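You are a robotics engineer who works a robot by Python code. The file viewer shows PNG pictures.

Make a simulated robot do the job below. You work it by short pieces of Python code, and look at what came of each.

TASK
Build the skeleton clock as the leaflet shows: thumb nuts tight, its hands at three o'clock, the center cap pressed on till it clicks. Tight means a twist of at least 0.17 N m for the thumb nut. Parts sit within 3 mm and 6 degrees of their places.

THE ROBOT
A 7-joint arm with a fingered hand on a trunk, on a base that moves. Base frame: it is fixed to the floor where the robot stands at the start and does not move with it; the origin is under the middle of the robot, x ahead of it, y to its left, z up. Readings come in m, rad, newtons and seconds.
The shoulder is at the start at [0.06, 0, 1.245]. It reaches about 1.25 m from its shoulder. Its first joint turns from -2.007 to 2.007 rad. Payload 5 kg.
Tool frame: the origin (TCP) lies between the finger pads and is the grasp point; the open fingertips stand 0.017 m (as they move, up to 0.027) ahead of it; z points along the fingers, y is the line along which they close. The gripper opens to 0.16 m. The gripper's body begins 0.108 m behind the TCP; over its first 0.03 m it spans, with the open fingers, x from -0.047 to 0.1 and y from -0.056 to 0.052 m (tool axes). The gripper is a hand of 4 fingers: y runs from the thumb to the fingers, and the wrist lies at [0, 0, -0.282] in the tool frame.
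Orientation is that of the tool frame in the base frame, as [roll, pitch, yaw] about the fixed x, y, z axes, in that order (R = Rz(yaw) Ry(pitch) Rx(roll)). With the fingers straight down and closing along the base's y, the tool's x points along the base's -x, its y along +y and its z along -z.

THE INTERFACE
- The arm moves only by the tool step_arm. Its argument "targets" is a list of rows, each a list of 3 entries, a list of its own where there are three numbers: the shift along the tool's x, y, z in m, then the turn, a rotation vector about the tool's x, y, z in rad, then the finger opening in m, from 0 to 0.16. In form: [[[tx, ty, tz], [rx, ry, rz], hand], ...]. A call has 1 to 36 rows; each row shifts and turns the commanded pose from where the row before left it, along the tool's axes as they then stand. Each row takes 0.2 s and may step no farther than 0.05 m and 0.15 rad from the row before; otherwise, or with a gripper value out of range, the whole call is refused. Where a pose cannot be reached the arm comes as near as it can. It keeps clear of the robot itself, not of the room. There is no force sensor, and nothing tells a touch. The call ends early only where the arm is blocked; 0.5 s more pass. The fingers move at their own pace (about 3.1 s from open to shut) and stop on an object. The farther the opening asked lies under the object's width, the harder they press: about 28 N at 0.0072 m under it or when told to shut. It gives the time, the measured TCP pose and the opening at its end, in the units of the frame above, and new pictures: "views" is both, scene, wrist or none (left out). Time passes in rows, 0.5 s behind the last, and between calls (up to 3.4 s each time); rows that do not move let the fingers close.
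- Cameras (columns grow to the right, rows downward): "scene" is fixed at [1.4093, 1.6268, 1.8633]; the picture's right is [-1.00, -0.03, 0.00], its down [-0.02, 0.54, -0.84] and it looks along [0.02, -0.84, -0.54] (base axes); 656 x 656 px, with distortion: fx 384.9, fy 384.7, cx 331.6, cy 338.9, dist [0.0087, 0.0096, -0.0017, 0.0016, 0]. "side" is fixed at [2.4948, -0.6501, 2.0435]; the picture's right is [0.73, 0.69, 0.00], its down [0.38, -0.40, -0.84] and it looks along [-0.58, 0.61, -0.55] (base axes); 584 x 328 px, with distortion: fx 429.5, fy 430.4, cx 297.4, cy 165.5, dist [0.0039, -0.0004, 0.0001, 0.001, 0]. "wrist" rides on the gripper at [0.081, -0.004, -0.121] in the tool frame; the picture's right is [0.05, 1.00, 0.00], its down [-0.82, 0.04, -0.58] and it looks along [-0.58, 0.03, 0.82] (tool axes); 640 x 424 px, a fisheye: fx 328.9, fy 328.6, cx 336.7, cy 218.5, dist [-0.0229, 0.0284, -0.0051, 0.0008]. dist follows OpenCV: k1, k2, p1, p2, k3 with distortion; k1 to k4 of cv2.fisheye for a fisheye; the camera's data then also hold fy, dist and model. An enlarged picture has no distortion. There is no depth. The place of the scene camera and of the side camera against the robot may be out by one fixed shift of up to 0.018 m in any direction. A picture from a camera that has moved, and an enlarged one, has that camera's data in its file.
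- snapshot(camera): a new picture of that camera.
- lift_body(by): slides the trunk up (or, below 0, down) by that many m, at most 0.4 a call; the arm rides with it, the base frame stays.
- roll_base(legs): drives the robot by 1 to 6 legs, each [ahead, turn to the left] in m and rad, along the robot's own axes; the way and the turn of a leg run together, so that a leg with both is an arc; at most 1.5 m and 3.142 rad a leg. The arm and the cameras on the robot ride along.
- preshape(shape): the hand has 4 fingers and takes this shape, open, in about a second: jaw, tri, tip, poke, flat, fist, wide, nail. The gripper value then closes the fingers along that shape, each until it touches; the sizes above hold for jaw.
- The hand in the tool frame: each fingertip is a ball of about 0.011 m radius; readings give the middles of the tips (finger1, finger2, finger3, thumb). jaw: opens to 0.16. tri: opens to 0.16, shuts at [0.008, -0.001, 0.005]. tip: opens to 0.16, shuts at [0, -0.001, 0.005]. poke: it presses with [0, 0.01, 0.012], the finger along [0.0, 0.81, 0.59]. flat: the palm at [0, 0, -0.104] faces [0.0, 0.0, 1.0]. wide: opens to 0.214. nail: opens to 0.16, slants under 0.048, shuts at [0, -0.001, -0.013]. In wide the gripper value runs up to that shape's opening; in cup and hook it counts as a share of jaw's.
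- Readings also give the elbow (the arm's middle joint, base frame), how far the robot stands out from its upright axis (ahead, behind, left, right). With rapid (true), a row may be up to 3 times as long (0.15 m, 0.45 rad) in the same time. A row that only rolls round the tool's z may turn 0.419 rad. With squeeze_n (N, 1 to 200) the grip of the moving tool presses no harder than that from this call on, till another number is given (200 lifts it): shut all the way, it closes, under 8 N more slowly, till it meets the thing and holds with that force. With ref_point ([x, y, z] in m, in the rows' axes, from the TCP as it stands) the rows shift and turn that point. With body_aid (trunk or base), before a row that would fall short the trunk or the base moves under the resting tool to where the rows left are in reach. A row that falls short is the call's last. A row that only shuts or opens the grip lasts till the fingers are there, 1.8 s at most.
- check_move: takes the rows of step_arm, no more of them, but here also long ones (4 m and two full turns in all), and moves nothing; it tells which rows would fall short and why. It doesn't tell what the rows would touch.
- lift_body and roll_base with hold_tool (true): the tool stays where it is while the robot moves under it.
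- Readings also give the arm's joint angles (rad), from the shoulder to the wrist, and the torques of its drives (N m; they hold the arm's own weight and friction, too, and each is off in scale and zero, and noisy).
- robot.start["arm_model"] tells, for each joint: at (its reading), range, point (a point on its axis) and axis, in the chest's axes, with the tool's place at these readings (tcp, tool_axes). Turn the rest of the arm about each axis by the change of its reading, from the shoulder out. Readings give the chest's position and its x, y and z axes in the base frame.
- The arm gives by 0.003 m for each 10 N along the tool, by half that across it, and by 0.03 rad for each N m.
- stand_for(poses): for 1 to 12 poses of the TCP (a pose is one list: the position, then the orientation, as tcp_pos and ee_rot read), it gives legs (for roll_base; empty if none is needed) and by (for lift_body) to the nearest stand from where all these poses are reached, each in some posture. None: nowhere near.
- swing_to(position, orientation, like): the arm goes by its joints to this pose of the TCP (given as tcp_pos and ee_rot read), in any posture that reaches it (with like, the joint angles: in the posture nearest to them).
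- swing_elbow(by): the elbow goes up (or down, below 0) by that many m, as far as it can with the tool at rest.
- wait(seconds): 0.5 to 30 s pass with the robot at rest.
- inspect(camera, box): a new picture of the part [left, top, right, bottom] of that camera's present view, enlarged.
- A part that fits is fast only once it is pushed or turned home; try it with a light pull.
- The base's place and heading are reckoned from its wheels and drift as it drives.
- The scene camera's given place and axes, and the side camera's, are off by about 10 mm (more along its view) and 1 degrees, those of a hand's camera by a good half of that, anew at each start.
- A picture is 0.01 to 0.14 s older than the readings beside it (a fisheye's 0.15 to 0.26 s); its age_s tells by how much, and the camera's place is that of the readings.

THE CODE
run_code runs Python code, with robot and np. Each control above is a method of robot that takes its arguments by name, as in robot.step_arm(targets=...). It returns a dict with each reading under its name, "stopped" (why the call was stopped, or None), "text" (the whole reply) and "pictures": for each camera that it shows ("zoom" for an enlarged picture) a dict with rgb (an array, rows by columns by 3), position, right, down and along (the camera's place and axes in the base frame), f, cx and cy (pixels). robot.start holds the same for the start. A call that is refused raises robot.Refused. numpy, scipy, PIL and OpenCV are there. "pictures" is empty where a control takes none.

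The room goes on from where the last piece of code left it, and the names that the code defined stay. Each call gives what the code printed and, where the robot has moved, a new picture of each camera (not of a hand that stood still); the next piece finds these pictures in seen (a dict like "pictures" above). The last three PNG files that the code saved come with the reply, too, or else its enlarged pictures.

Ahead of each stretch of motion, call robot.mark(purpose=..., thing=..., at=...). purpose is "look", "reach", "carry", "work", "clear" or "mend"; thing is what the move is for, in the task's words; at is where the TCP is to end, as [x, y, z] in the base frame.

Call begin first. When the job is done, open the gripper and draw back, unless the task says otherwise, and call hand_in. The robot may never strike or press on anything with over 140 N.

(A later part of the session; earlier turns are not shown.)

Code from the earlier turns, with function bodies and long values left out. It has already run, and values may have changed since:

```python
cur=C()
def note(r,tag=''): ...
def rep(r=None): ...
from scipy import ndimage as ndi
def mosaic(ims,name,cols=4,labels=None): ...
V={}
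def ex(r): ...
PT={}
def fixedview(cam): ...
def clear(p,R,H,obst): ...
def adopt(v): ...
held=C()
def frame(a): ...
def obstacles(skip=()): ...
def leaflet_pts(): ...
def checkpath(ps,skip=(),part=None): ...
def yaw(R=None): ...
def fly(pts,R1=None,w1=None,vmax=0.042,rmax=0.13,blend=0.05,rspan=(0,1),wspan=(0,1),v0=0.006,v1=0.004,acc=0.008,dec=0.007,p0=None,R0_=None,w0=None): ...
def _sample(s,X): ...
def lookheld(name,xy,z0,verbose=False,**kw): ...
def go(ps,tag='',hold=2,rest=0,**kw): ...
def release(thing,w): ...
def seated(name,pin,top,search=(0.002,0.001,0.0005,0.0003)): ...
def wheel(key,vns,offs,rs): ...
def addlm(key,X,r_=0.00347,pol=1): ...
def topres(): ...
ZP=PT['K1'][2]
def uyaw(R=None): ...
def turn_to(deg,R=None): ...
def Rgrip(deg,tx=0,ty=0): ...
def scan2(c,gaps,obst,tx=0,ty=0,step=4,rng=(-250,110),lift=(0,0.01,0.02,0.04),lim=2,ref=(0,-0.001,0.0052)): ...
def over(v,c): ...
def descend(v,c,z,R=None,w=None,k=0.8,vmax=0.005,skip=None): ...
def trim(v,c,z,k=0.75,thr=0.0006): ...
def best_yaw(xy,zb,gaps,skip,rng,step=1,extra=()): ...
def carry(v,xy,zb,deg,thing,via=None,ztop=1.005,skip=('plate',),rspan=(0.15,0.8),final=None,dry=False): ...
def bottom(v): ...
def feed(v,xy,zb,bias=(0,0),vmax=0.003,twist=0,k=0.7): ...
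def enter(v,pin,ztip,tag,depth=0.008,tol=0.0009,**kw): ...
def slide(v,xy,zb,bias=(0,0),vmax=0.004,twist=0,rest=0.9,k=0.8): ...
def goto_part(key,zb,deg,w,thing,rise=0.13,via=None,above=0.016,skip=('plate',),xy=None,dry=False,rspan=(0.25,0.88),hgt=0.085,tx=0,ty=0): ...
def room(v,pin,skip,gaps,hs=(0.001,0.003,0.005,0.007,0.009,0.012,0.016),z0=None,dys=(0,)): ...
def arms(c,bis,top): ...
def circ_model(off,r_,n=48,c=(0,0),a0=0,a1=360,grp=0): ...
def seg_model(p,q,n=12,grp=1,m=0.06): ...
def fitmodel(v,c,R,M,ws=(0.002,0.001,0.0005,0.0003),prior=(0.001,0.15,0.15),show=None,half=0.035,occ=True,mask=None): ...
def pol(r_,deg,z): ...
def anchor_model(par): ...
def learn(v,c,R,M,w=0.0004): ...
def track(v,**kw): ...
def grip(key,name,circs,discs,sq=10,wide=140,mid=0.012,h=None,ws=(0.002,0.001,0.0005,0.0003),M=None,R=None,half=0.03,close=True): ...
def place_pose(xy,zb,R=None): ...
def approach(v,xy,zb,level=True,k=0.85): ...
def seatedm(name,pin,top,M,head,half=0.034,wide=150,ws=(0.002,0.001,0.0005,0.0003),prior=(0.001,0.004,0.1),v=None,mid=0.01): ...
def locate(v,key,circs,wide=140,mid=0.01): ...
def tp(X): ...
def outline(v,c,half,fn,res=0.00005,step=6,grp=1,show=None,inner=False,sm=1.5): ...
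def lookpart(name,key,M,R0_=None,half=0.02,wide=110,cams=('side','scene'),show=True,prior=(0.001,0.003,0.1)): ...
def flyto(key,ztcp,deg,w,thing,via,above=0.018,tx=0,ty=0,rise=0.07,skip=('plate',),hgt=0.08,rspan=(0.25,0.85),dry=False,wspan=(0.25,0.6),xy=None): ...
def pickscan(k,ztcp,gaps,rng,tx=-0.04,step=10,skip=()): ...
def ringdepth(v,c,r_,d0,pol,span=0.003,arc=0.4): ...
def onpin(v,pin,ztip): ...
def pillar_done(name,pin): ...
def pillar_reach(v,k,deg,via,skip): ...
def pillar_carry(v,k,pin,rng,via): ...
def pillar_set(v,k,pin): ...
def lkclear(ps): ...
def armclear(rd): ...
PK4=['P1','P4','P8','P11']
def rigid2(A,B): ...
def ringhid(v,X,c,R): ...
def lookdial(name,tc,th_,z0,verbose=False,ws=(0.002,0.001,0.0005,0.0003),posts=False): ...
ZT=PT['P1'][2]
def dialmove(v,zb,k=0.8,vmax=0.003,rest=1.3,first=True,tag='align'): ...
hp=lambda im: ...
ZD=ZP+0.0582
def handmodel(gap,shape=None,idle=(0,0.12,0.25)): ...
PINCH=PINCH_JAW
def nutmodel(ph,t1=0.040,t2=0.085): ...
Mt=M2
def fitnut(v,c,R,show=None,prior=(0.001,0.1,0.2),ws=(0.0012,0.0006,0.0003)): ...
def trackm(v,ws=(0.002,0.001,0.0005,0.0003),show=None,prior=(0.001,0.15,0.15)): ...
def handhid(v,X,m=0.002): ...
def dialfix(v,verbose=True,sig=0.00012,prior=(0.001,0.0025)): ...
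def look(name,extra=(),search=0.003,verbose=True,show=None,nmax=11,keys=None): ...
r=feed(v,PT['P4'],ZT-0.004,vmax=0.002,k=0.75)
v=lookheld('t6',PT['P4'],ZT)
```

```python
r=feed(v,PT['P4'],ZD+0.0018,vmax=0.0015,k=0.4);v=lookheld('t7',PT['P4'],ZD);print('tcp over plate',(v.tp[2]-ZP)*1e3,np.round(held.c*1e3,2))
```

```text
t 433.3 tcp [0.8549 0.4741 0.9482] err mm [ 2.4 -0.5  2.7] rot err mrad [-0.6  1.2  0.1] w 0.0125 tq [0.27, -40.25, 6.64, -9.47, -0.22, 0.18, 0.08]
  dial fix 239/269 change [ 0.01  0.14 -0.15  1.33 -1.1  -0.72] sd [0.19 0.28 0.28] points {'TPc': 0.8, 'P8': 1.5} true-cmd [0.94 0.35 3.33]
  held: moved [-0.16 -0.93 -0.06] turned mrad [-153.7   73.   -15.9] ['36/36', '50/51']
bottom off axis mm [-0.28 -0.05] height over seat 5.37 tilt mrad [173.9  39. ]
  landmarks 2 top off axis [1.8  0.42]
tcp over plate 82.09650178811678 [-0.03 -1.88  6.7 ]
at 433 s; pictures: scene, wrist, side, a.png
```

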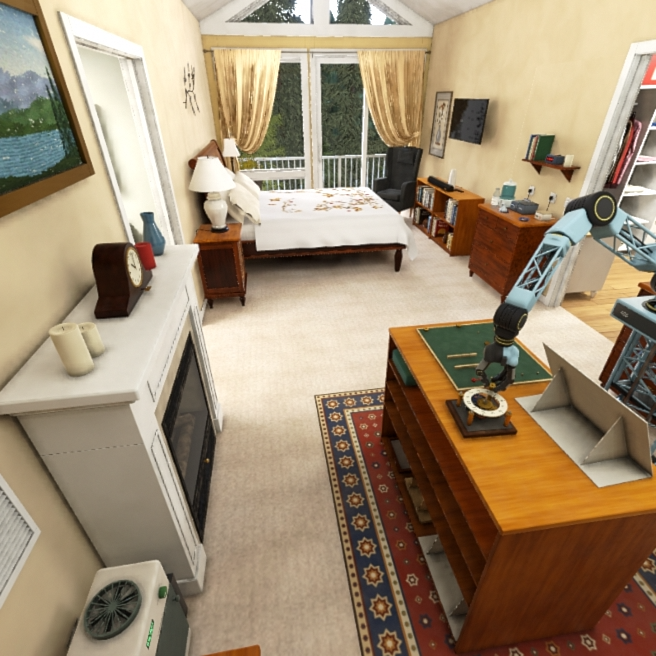

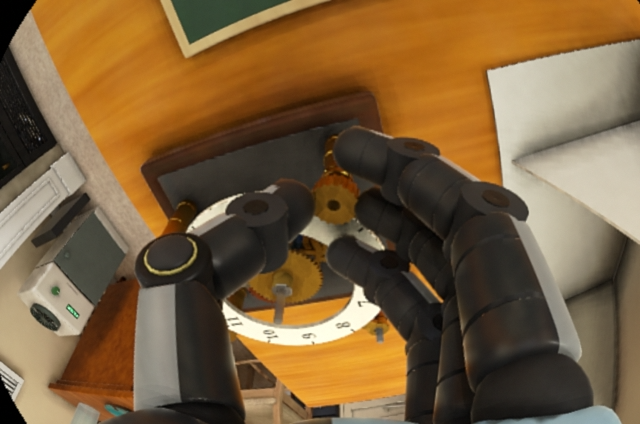

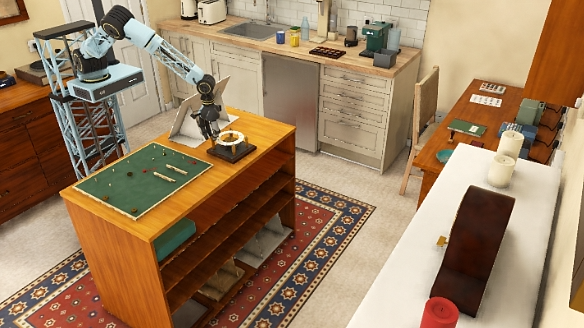

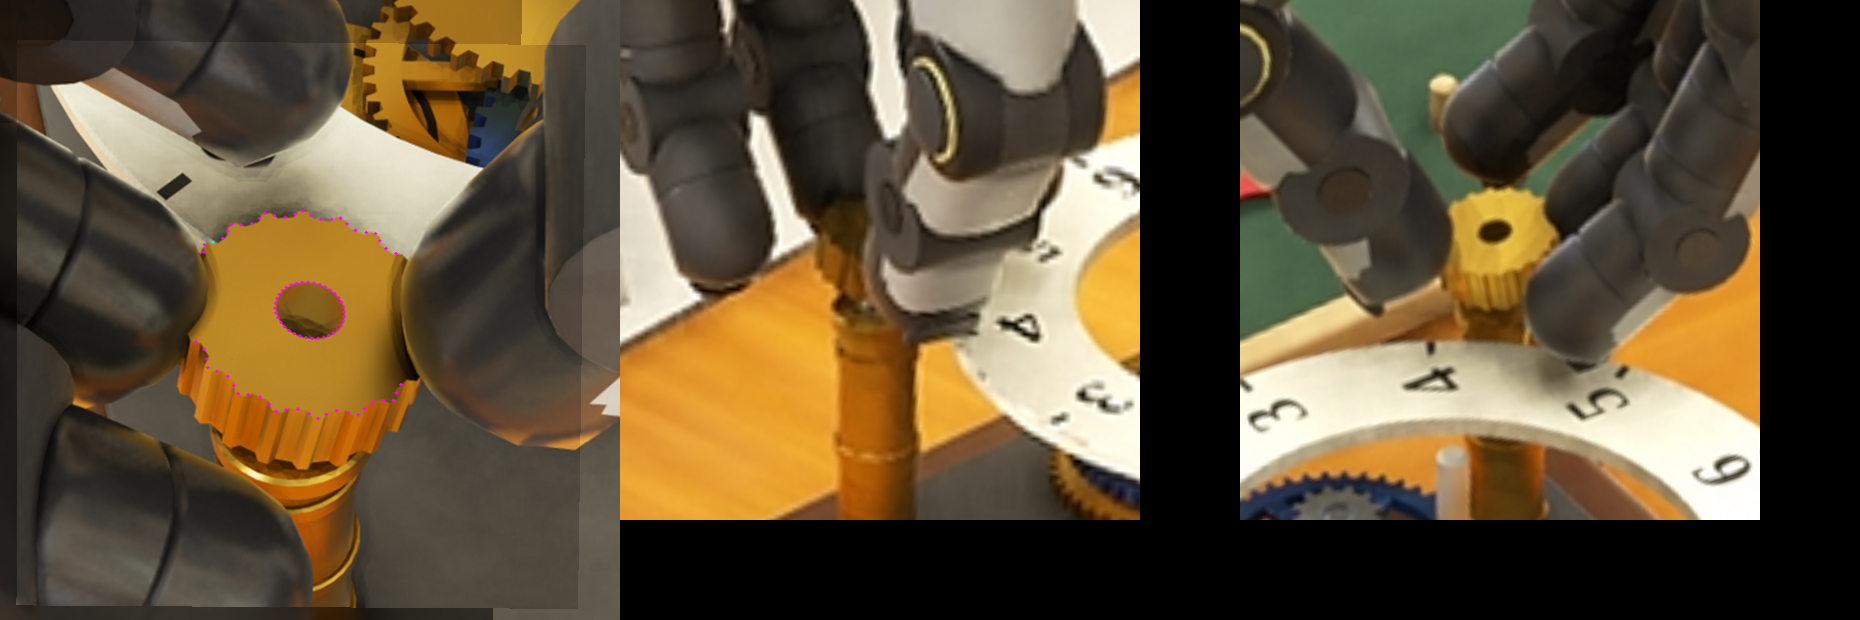

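```python
robot.mark(purpose='work',thing='thumb nut',at=list(np.r_[PT['P4'][:2],ZP+0.08]))
r=go([(cur.p,cur.R,0.030)],'open',hold=0,rest=0.8);held.on=False
def looknut(name,pin,top=None,R0_=None,show=True,verbose=False):
    c0=np.r_[PT[pin][:2],ZD+0.012];v=look(name,extra=[c0],verbose=verbose);v.shoot(c0,100);best=None
    R0_=np.eye(3) if R0_ is None else R0_
    for z in ((top,) if top else ZD+0.012+np.array([0,0.002,0.004,0.006])):
        c,R,info=fitnut(v,np.r_[PT[pin][:2],z],R0_,prior=(0.0007,0.05,0.3));sc=sum(int(i.split('/')[0]) for i in info)-np.linalg.norm((c-PT[pin])[:2])*1e3
        if best is None or sc>best[0]: best=(sc,c,R)
    sh=[];c,R,info=fitmodel(v,best[1],best[2],Mt,ws=(0.0004,0.0003),prior=(0.002,0.2,0.2),half=0.026,show=sh)
    hd=np.degrees(np.arctan2(R[1,0],R[0,0]));d=v.tR.T@(c-v.tp)
    print('  nut: off axis',np.round((c-PT[pin])[:2]*1e3,2),'over seat',round((c[2]-0.012-ZD)*1e3,2),'tilt',np.round(R[:2,2]*1e3),'knurl',round(hd%18,2),info,'in tool',np.round(d*1e3,2),'tcp over plate',round((v.tp[2]-ZP)*1e3,2),'yaw',round(uyaw(v.tR),1))
    if show:
        for cam in ('side','scene'):
            f=fixedview(cam);f.shoot(c);sh.append(f.virt(c-[0,0,0.006],0.04,620))
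        mosaic(sh,'a.png',3)
    return v,c,R
v,c,Rn=looknut('t8','P4')
```

```text
t 435.8 tcp [0.8525 0.4742 0.9462] err mm [-0.  -0.4  0.7] rot err mrad [-1.6  1.4  0.1] w 0.0306 tq [-0.36, -43.04, 8.49, -10.12, 0.08, 0.27, 0.08]
  dial fix 428/451 change [ 0.14  0.29 -0.21  0.98 -0.57  0.12] sd [0.14 0.21 0.26] points {'TPc': 1.0, 'P8': 1.5} true-cmd [0.99 0.35 0.43]
  nut: off axis [0.02 0.27] over seat 4.62 tilt [-1.  1.] knurl 0.4 ['36/36', '77/80'] in tool [ 0.41 -0.07  4.37] tcp over plate 79.19 yaw 79.7
at 436 s; pictures: scene, wrist, side, a.png
```

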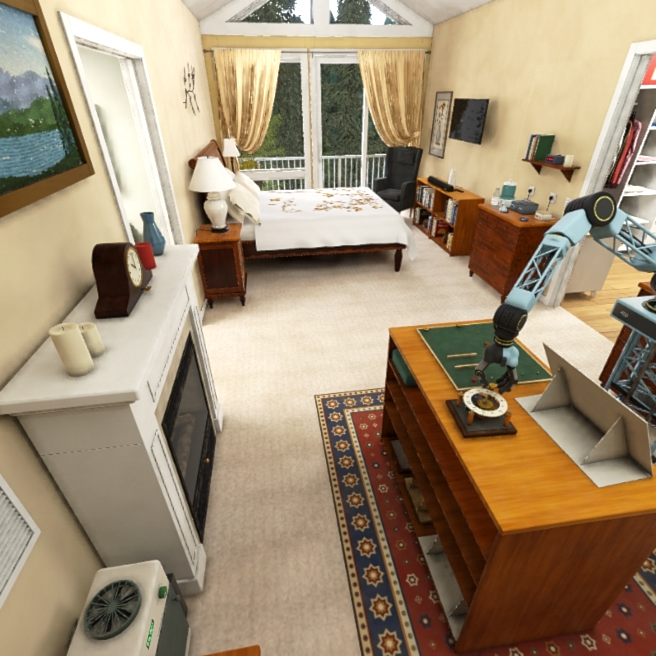

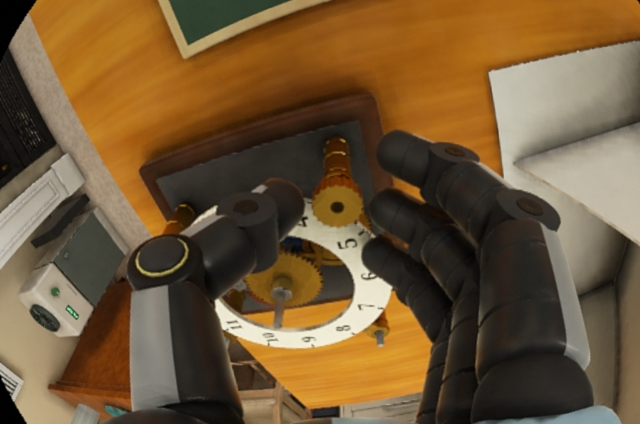

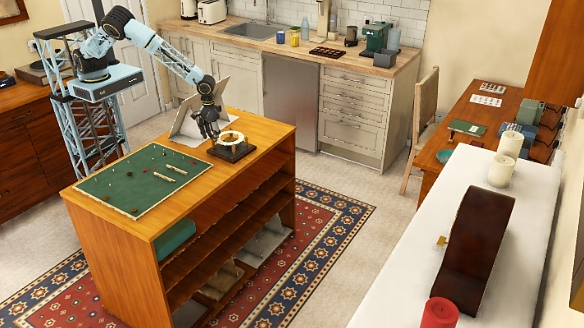

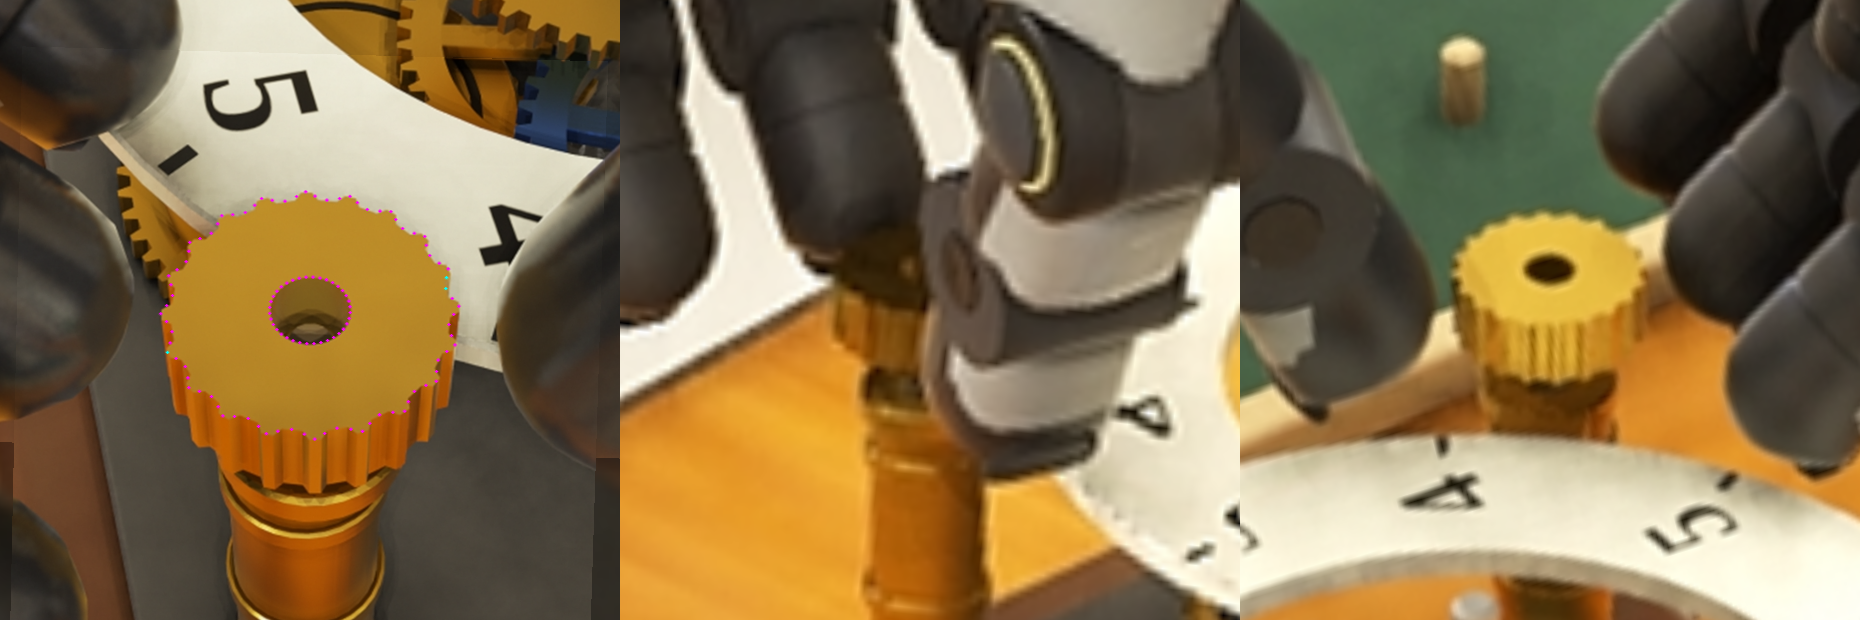

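```python
def spinrows(deg,rate=0.25,ramp=True):
    a_=np.radians(abs(deg));n=max(1,int(np.ceil(a_/rate)))
    if ramp and n>3:
        n+=1;w=np.ones(n);w[0]=w[-1]=0.5
    else: w=np.ones(n)
    return np.sign(deg)*a_*w/w.sum()
def spin(deg,rate=0.25,w=0.0,rest=0.8,tag='spin',**kw):
    """deg>0: clockwise from above; pure rolls"""
    rows=[[[0,0,0],[0,0,float(a_)],float(w)] for a_ in spinrows(deg,rate)]
    r=note(robot.step_arm(targets=rows,**kw),tag);cur.R=cur.R@ex([0,0,np.radians(deg)]);cur.w=w
    if r['stopped']: print('STOPPED',r['stopped'],r['text'][:400])
    if rest: r=note(robot.wait(seconds=rest),'wait')
    rep(r);print('  joints',r['joint angles']);return r
adopt(v)
r=go([(cur.p,cur.R,0.0)],'close',hold=0,rest=0,squeeze_n=10);print(r['fingertips'])
r=spin(120,0.22)
v,c,Rn=looknut('t9','P4')
```

```text
t 436.9 tcp [0.8524 0.4742 0.9462] err mm [-1.1 -0.8  0.3] rot err mrad [-1.4  0.9 -0.7] w 0.0167 tq [-0.22, -42.48, 8.17, -10.18, -0.06, 0.18, 0.12]
[[0.0308, 0.0129, 0.0059], [0.0004, 0.022, 0.0058], [-0.0299, 0.0124, 0.0067], [0.0002, -0.0238, 0.0044]]
t 440.4 tcp [0.8533 0.4727 0.9467] err mm [-0.2 -2.3  0.8] rot err mrad [-5.6  2.6  2.6] w 0.0107 tq [-1.1, -44.23, 0.52, -13.7, 0.38, -0.72, 0.15]
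  joints [-0.075, 0.853, 0.075, 1.576, -0.07, 0.731, -0.489]
  dial fix 328/435 change [ 0.08  0.04  0.01 -0.04  0.01 -0.16] sd [0.08 0.07 0.09] points {'minh': 0.3, 'nD': 0.1, 'nB': 0.1, 'P8': 1.2, 'P11': 0.8} true-cmd [-0.22 -1.11  0.72]
  nut: off axis [ 0.18 -0.02] over seat 4.39 tilt [1. 0.] knurl 12.94 ['36/36', '49/49'] in tool [-0.04  0.57  5.32] tcp over plate 79.91 yaw -40.2
at 440 s; pictures: scene, wrist, side, a.png
```

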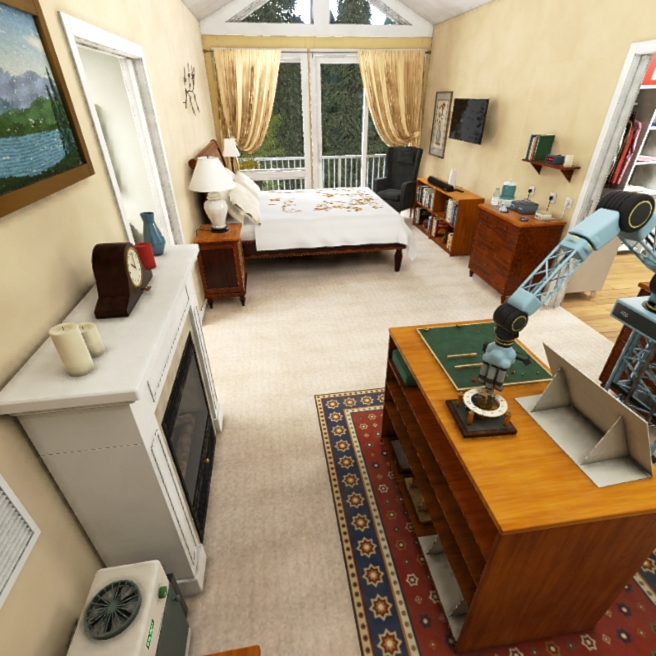

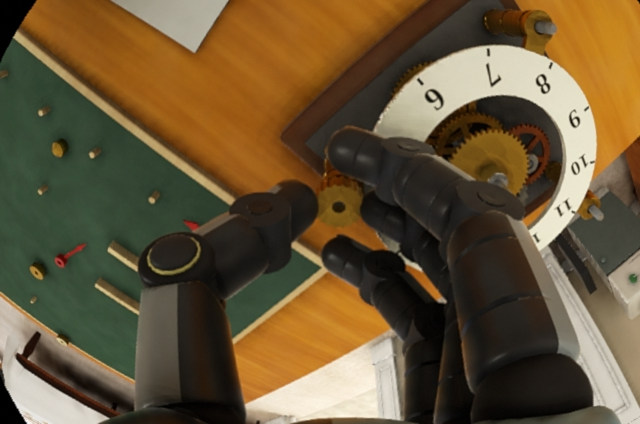

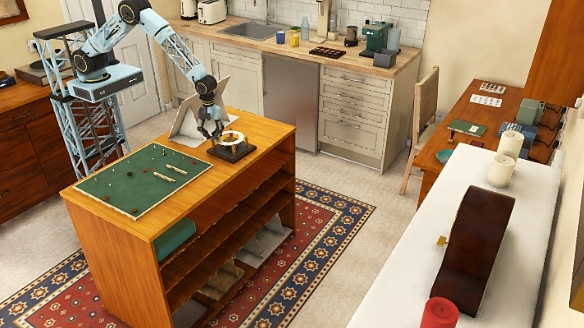

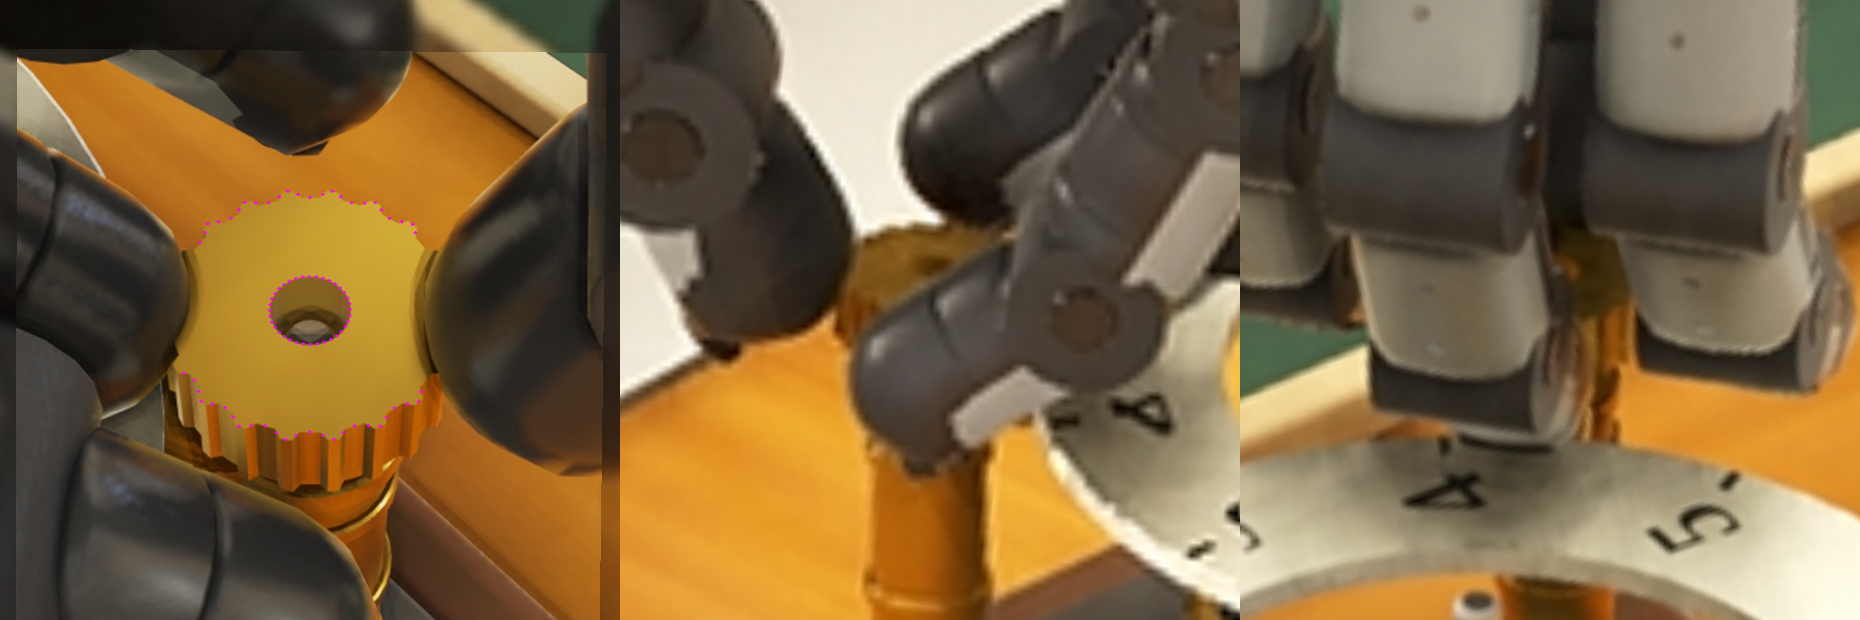

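```python
def tipdepth(v,c):
    """how far the post's flat tip lies under the nut's top, from the edge seen in the bore"""
    d=c-v.p;d[2]=0;d/=np.linalg.norm(d);th_=np.arctan2(d[1],d[0])+np.linspace(-0.75,0.75,25);U=np.c_[np.cos(th_),np.sin(th_),0*th_];ds=np.arange(-0.0015,0.0062,0.00002)
    I=lambda r_:np.array([v.sample(c-[0,0,q]+r_*U).mean(-1) for q in ds])
    G=np.median(I(0.00188)-I(0.00212),1);G=ndi.gaussian_filter1d(G,2);i=int(G.argmax());return round(ds[i]*1e3,2),round(float(G[i]),1)
def nuttop(v,pin,z):
    c,R,info=fitnut(v,np.r_[PT[pin][:2],z],np.eye(3),prior=(0.0007,0.05,0.3));return c
print('t8',tipdepth(V['t8'],nuttop(V['t8'],'P4',ZD+0.0166)),'t9',tipdepth(v,c))
def recentre(v,c,off=(0,-0.0008),z=None,k=0.8):
    adopt(v);tg=np.r_[c[:2]-(cur.R@[off[0],off[1],0.005])[:2],cur.p[2] if z is None else z];tg[:2]=cur.p[:2]+k*(tg-cur.p)[:2];return tg
adopt(v)
r=spin(185,0.25)
v,c,Rn=looknut('t10','P4');print(tipdepth(v,c))
```

```text
t8 (np.float64(4.96), 53.7) t9 (np.float64(4.68), 61.3)
t 444.4 tcp [0.855  0.476  0.9465] err mm [ 1.7  2.1 -0.1] rot err mrad [ 6.2 -6.3  3.5] w 0.0102 tq [0.89, -41.58, -16.98, -7.85, -0.71, 0.4, 0.11]
  joints [-0.571, 0.977, -0.682, 1.576, 0.766, 0.883, 2.15]
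  dial fix 294/433 change [0.04 0.02 0.04 0.3  0.56 0.24] sd [0.09 0.11 0.22] points {'P1': 0.7, 'Bblue': 0.6, 'TPb': 0.2, 'Bescape': 1.5, 'TPe': 0.3, 'P11': 0.5} true-cmd [1.28 0.75 0.45]
  nut: off axis [ 0.04 -0.06] over seat 4.01 tilt [-0.  0.] knurl 7.54 ['36/36', '51/52'] in tool [-0.45  1.04  6.15] tcp over plate 80.36 yaw -224.9
(np.float64(4.14), 66.5)
at 444 s; pictures: scene, wrist, side, a.png
```

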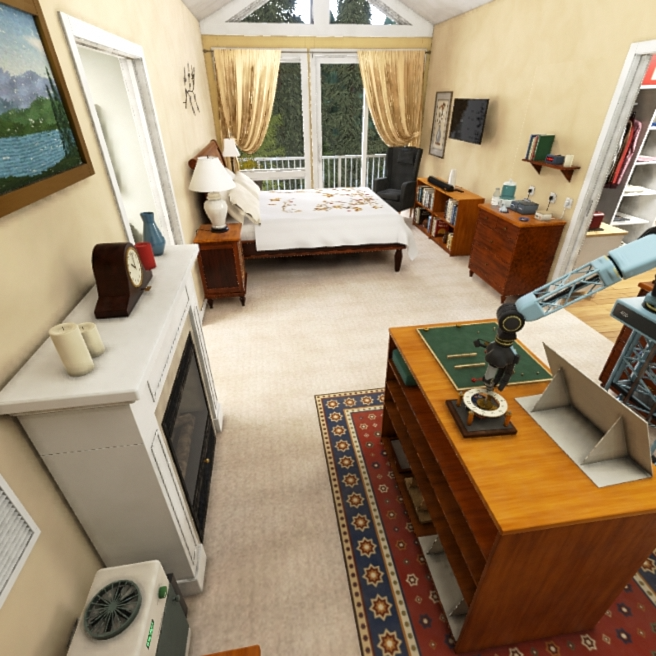

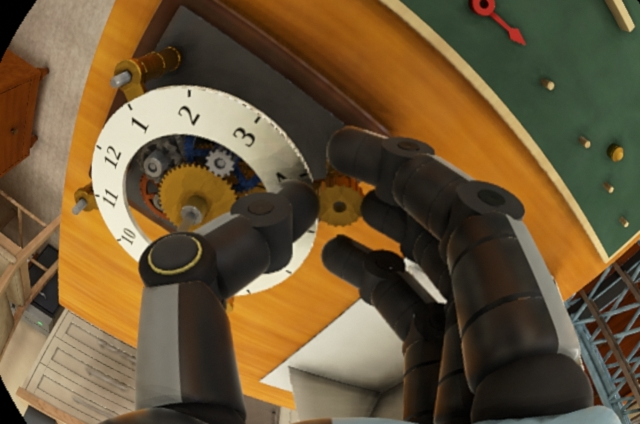

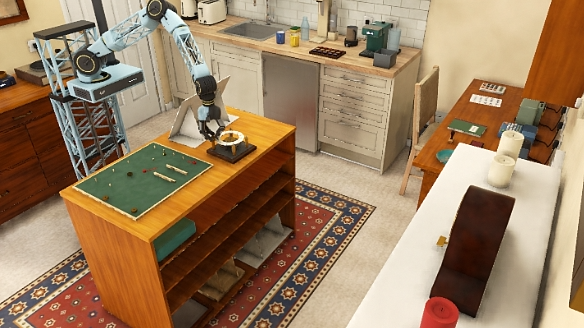

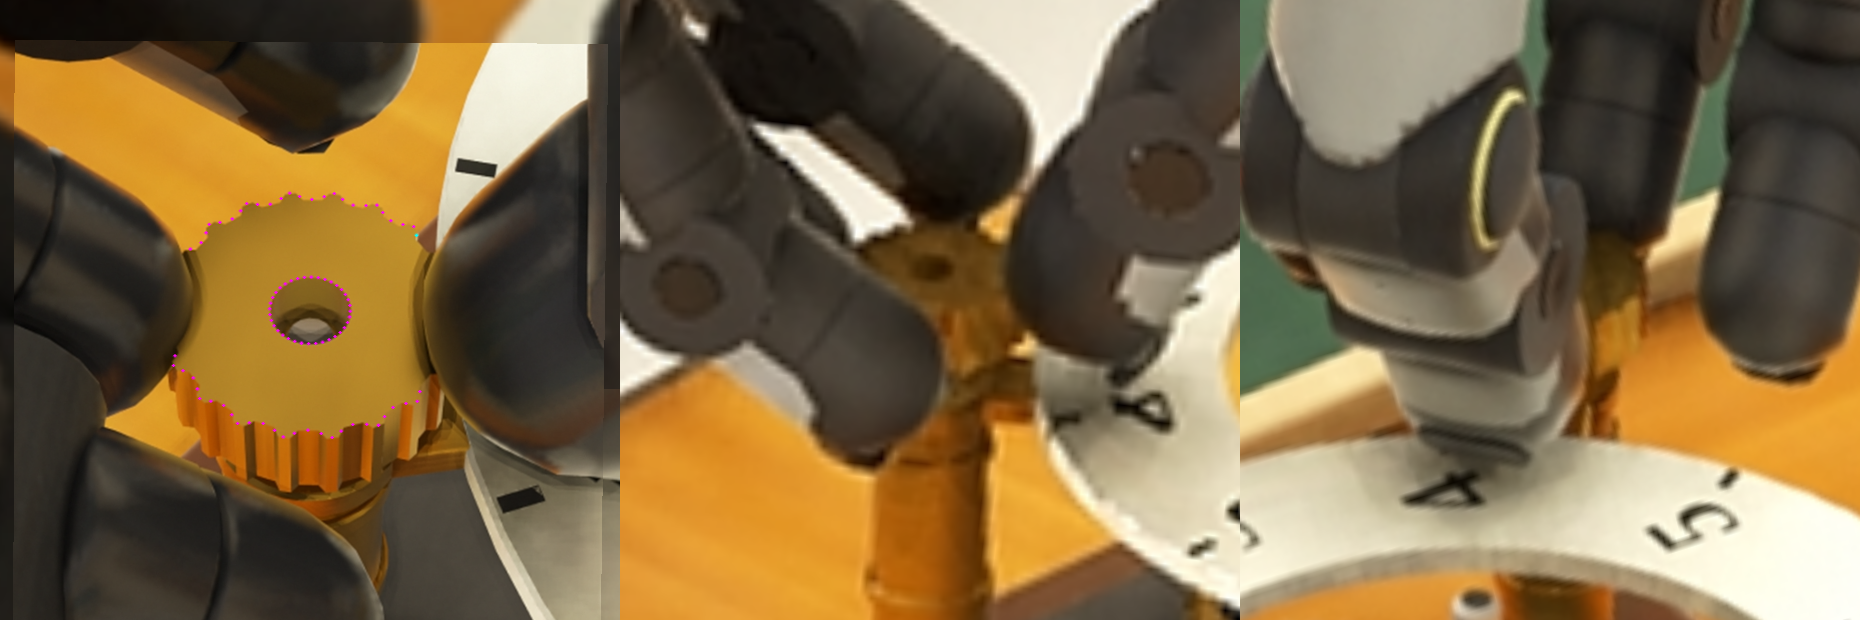

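```python
def uyaw(R=None):
    a_=yaw(R);j=cur.last['joint angles'][6]
    return a_-360 if (a_>60 and j>0.5) else a_+360 if (a_<-150 and j<-1.5) else a_
def rollrows(deg,rate,w): return [[[0,0,0],[0,0,float(a_)],float(w)] for a_ in spinrows(deg,rate)]
def windback(v,c,to,z,w=0.034,rate=0.38,rest=0.0,off=(0,-0.0006)):
    """open, and turn back to heading `to`; the small recentring rides on the first rows"""
    tg=recentre(v,c,off=(0,0),z=z,k=0.7);d=cur.R.T@(tg-cur.p);deg=uyaw(cur.R)-to
    rows=[[[0,0,0],[0,0,0],w]]
    a0=-0.14
    if np.linalg.norm(d)>0.0006: rows.append([[float(x) for x in d],[0,0,a0],w]);cur.p=tg;rest_deg=deg-np.degrees(a0)
    else: rest_deg=deg
    rows+=rollrows(rest_deg,rate,w)
    r=note(robot.step_arm(targets=rows),'back');cur.R=cur.R@ex([0,0,np.radians(deg)]);cur.w=w
    if r['stopped']: print('STOPPED',r['stopped'],r['text'][:400])
    if rest: r=note(robot.wait(seconds=rest),'wait')
    rep(r);print('  joints',r['joint angles']);return r
def drive(deg,sq=8,rate=0.3,rest=0.8):
    rows=[[[0,0,0],[0,0,0],0.0]]+rollrows(deg,rate,0.0)
    r=note(robot.step_arm(targets=rows,squeeze_n=sq),'drive');cur.R=cur.R@ex([0,0,np.radians(deg)]);cur.w=0.0
    if r['stopped']: print('STOPPED',r['stopped'],r['text'][:400])
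    if rest: r=note(robot.wait(seconds=rest),'wait')
    rep(r);print('  joints',r['joint angles'],'elbow',r['elbow']);return r
print(robot.check_move(targets=[[[0,0,0],[0,0,-np.radians(170)],0.034]]*2+[[[0,0,0],[0,0,np.radians(185)],0.034]]*2)['text'][:400])
r=windback(v,c,115,ZP+0.0792,rest=0.7)
v,c,Rn=looknut('t11','P4');print(tipdepth(v,c))
```

```text
every row is in reach
fingertips at the last pose, as now bent (base frame): [[0.858, 0.444, 0.942], [0.832, 0.469, 0.939], [0.842, 0.502, 0.941], [0.874, 0.48, 0.942]]
t 450.4 tcp [0.8532 0.4737 0.9447] err mm [-0.6 -0.6 -1.2] rot err mrad [-8.3  6.2 -1.4] w 0.0342 tq [-0.09, -43.03, 10.99, -9.49, 0.08, 0.27, 0.1]
  joints [0.319, 0.983, 0.684, 1.576, -0.74, 0.878, -2.728]
  dial fix 363/502 change [ 0.18  0.18  0.02 -0.28  1.38  0.74] sd [0.11 0.1  0.15] points {'P1': 1.1, 'Bescape': 1.5, 'TPe': 1.0, 'P8': 1.2, 'P11': 0.4} true-cmd [-1.76 -0.68 -1.49]
  nut: off axis [0.06 0.09] over seat 4.1 tilt [0. 3.] knurl 7.57 ['36/36', '77/80'] in tool [-0.06 -1.66  3.39] tcp over plate 77.71 yaw 114.9
(np.float64(4.14), 60.5)
at 450 s; pictures: scene, wrist, side, a.png
```

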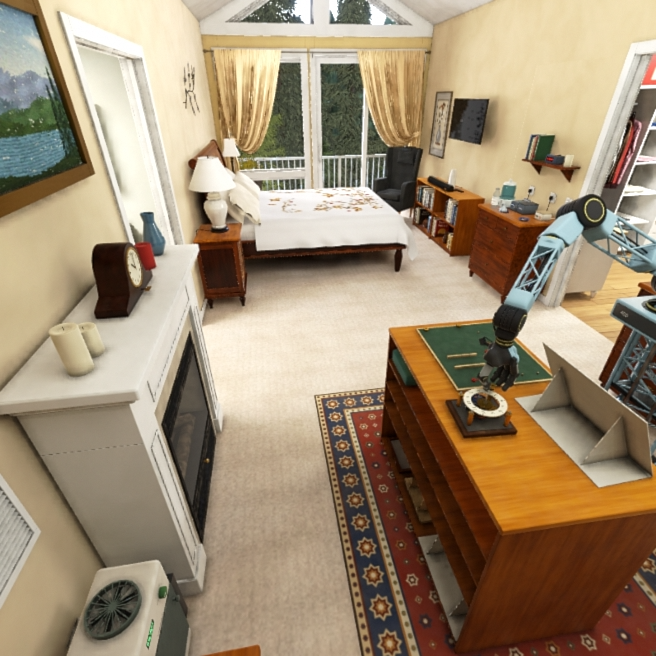

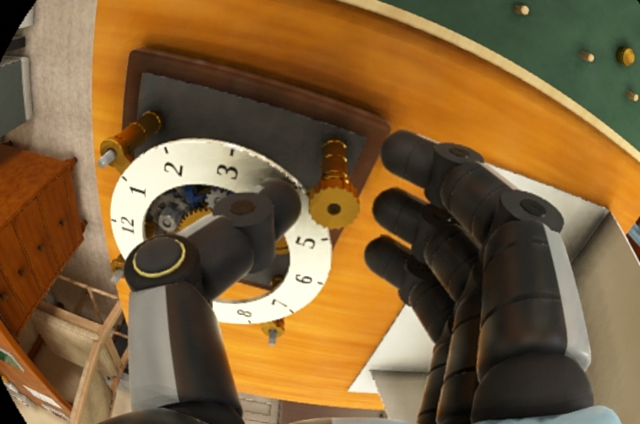

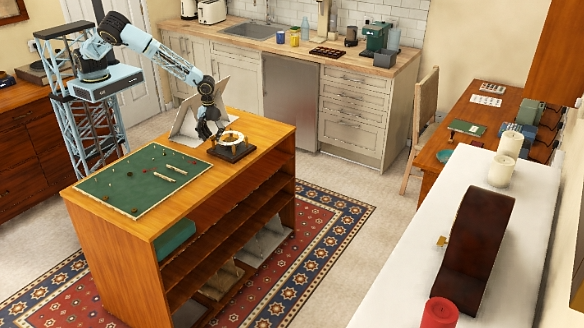

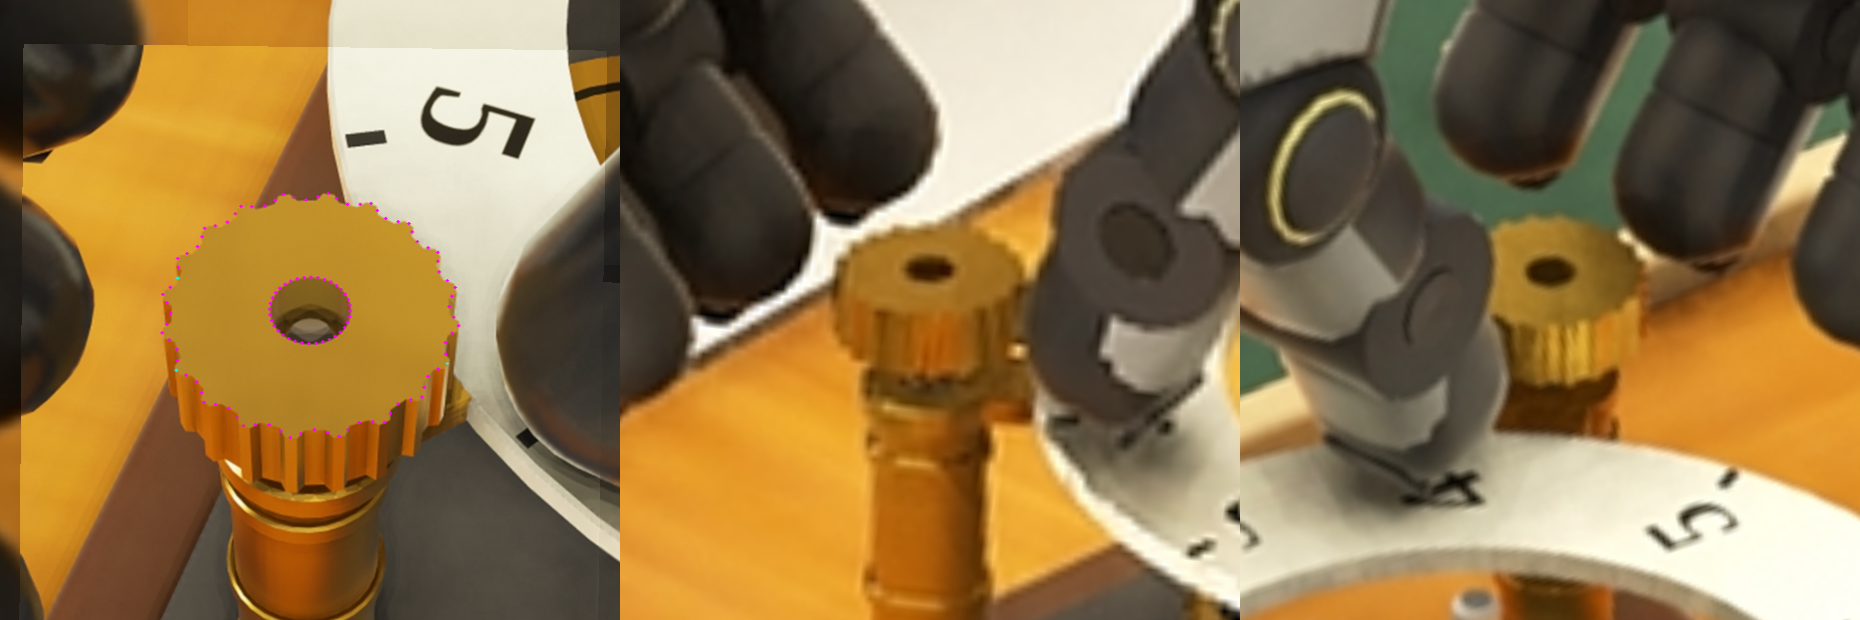

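```python
r=drive(368,sq=7,rate=0.3)
v,c,Rn=looknut('t12','P4');print(tipdepth(v,c))
```

```text
t 457.1 tcp [0.8537 0.4747 0.9439] err mm [-0.1  0.4 -2. ] rot err mrad [-4.4  2.  -1.8] w 0.0134 tq [-0.25, -42.07, -17.4, -8.51, -0.05, 0.38, 0.05]
  joints [-0.625, 1.023, -0.775, 1.576, 0.859, 0.932, 2.587] elbow [0.4862, 0.5422, 1.4812]
  dial fix 365/458 change [ 0.17  0.18  0.08 -0.19  1.32  0.74] sd [0.13 0.11 0.17] points {'P1': 1.6, 'P8': 1.7} true-cmd [-0.97  0.36 -1.6 ]
  nut: off axis [0.02 0.25] over seat 3.04 tilt [1. 1.] knurl 11.7 ['36/36', '57/57'] in tool [ 0.33 -0.58  4.35] tcp over plate 77.6 yaw -253.1
(np.float64(3.3), 75.7)
at 457 s; pictures: scene, wrist, side, a.png
```

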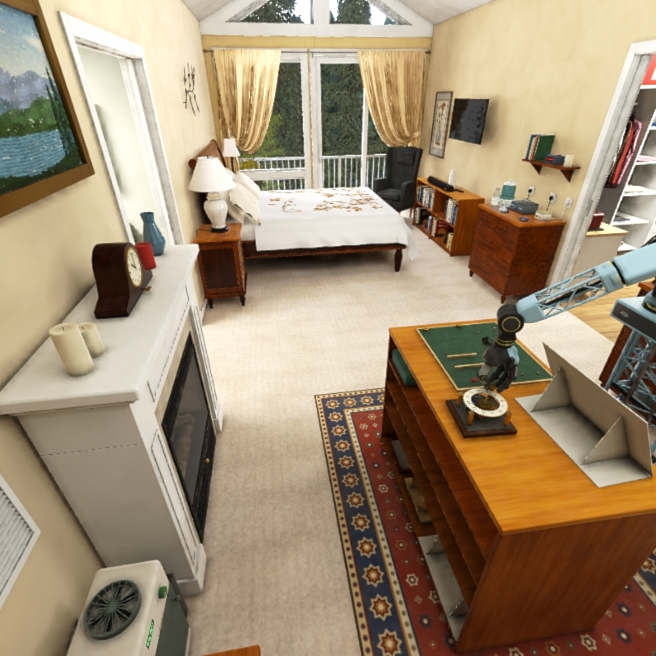

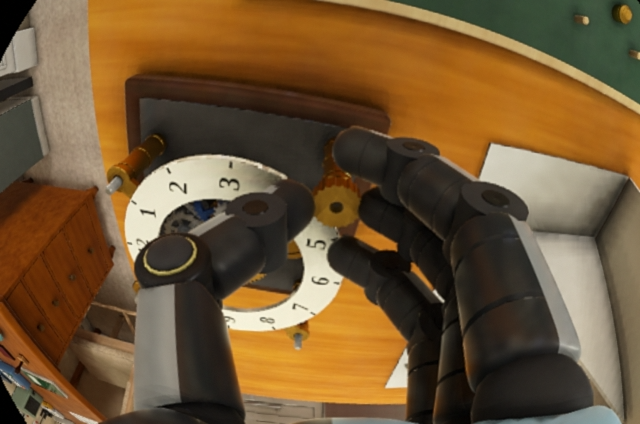

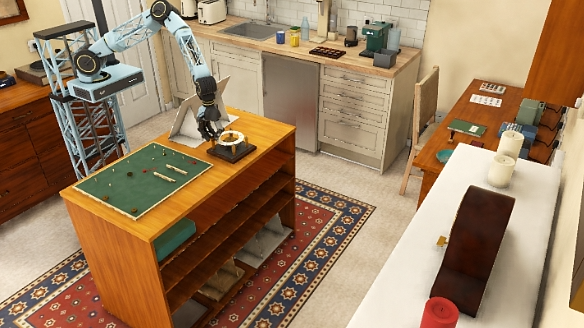

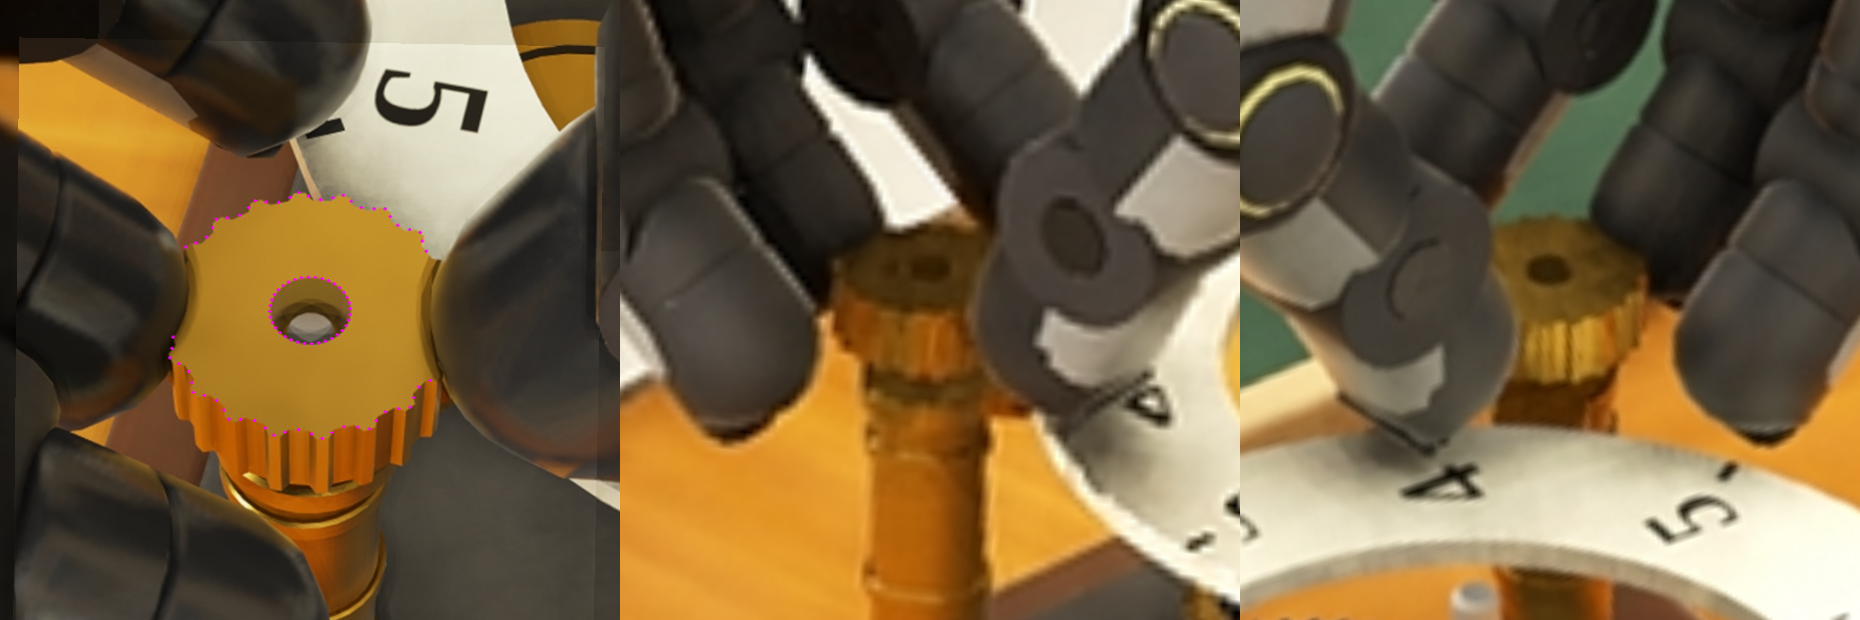

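```python
def back(deg,w=0.034,rate=0.4,d=None,rest=0):
    rows=[[[0,0,0],[0,0,0],w]];left=-deg
    if d is not None and np.linalg.norm(d)>0.0004: rows.append([[float(x) for x in cur.R.T@d],[0,0,-0.14],w]);cur.p=cur.p+d;left+=np.degrees(0.14)
    rows+=rollrows(left,rate,w)
    r=note(robot.step_arm(targets=rows),'back');cur.R=cur.R@ex([0,0,-np.radians(deg)]);cur.w=w
    if r['stopped']: print('STOPPED',r['stopped'],r['text'][:400])
    if rest: r=note(robot.wait(seconds=rest),'wait')
    rep(r);return r
for i in range(2):
    r=back(368)
    if r['stopped']: break
    r=drive(368,sq=7,rate=0.33,rest=0.8 if i else 0)
    if r['stopped']: break
v,c,Rn=looknut('t13','P4');print(tipdepth(v,c))
```

```text
t 462.4 tcp [0.8546 0.4757 0.9461] err mm [0.8 1.4 0.2] rot err mrad [-6.6  2.5  4.6] w 0.0341 tq [-0.43, -41.78, 10.34, -9.11, 0.06, 0.25, 0.13]
t 467.9 tcp [0.8546 0.4755 0.9466] err mm [0.8 1.2 0.7] rot err mrad [-4.   4.2 -2.8] w 0.013 tq [0.33, -41.62, -17.91, -7.17, -0.34, 0.29, -0.11]
  joints [-0.628, 1.019, -0.778, 1.578, 0.857, 0.934, 2.59] elbow [0.4864, 0.5405, 1.4781]
t 473.3 tcp [0.8529 0.4739 0.9456] err mm [-0.9 -0.4 -0.3] rot err mrad [-0.3  3.3  3.5] w 0.0348 tq [-0.65, -43.21, 11.42, -9.85, -0.01, 0.24, 0.14]
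t 479.8 tcp [0.8537 0.4742 0.9467] err mm [-0.1 -0.1  0.8] rot err mrad [-5.7 -0.5 -6.9] w 0.0108 tq [0.25, -40.32, -17.09, -7.96, -0.18, 0.12, 0.11]
  joints [-0.623, 1.016, -0.77, 1.58, 0.848, 0.923, 2.599] elbow [0.4851, 0.5384, 1.4811]
  dial fix 338/455 change [ 0.03  0.12  0.    0.41 -0.21 -0.09] sd [0.09 0.1  0.17] points {'P4': 1.2, 'P1': 1.3, 'P8': 1.3} true-cmd [-1.06 -0.3   1.08]
  nut: off axis [0.07 0.05] over seat 1.66 tilt [1. 2.] knurl 13.0 ['36/36', '50/50'] in tool [-0.06 -0.85  8.41] tcp over plate 80.28 yaw -253.4
(np.float64(1.8), 102.1)
at 480 s; pictures: scene, wrist, side, a.png
```

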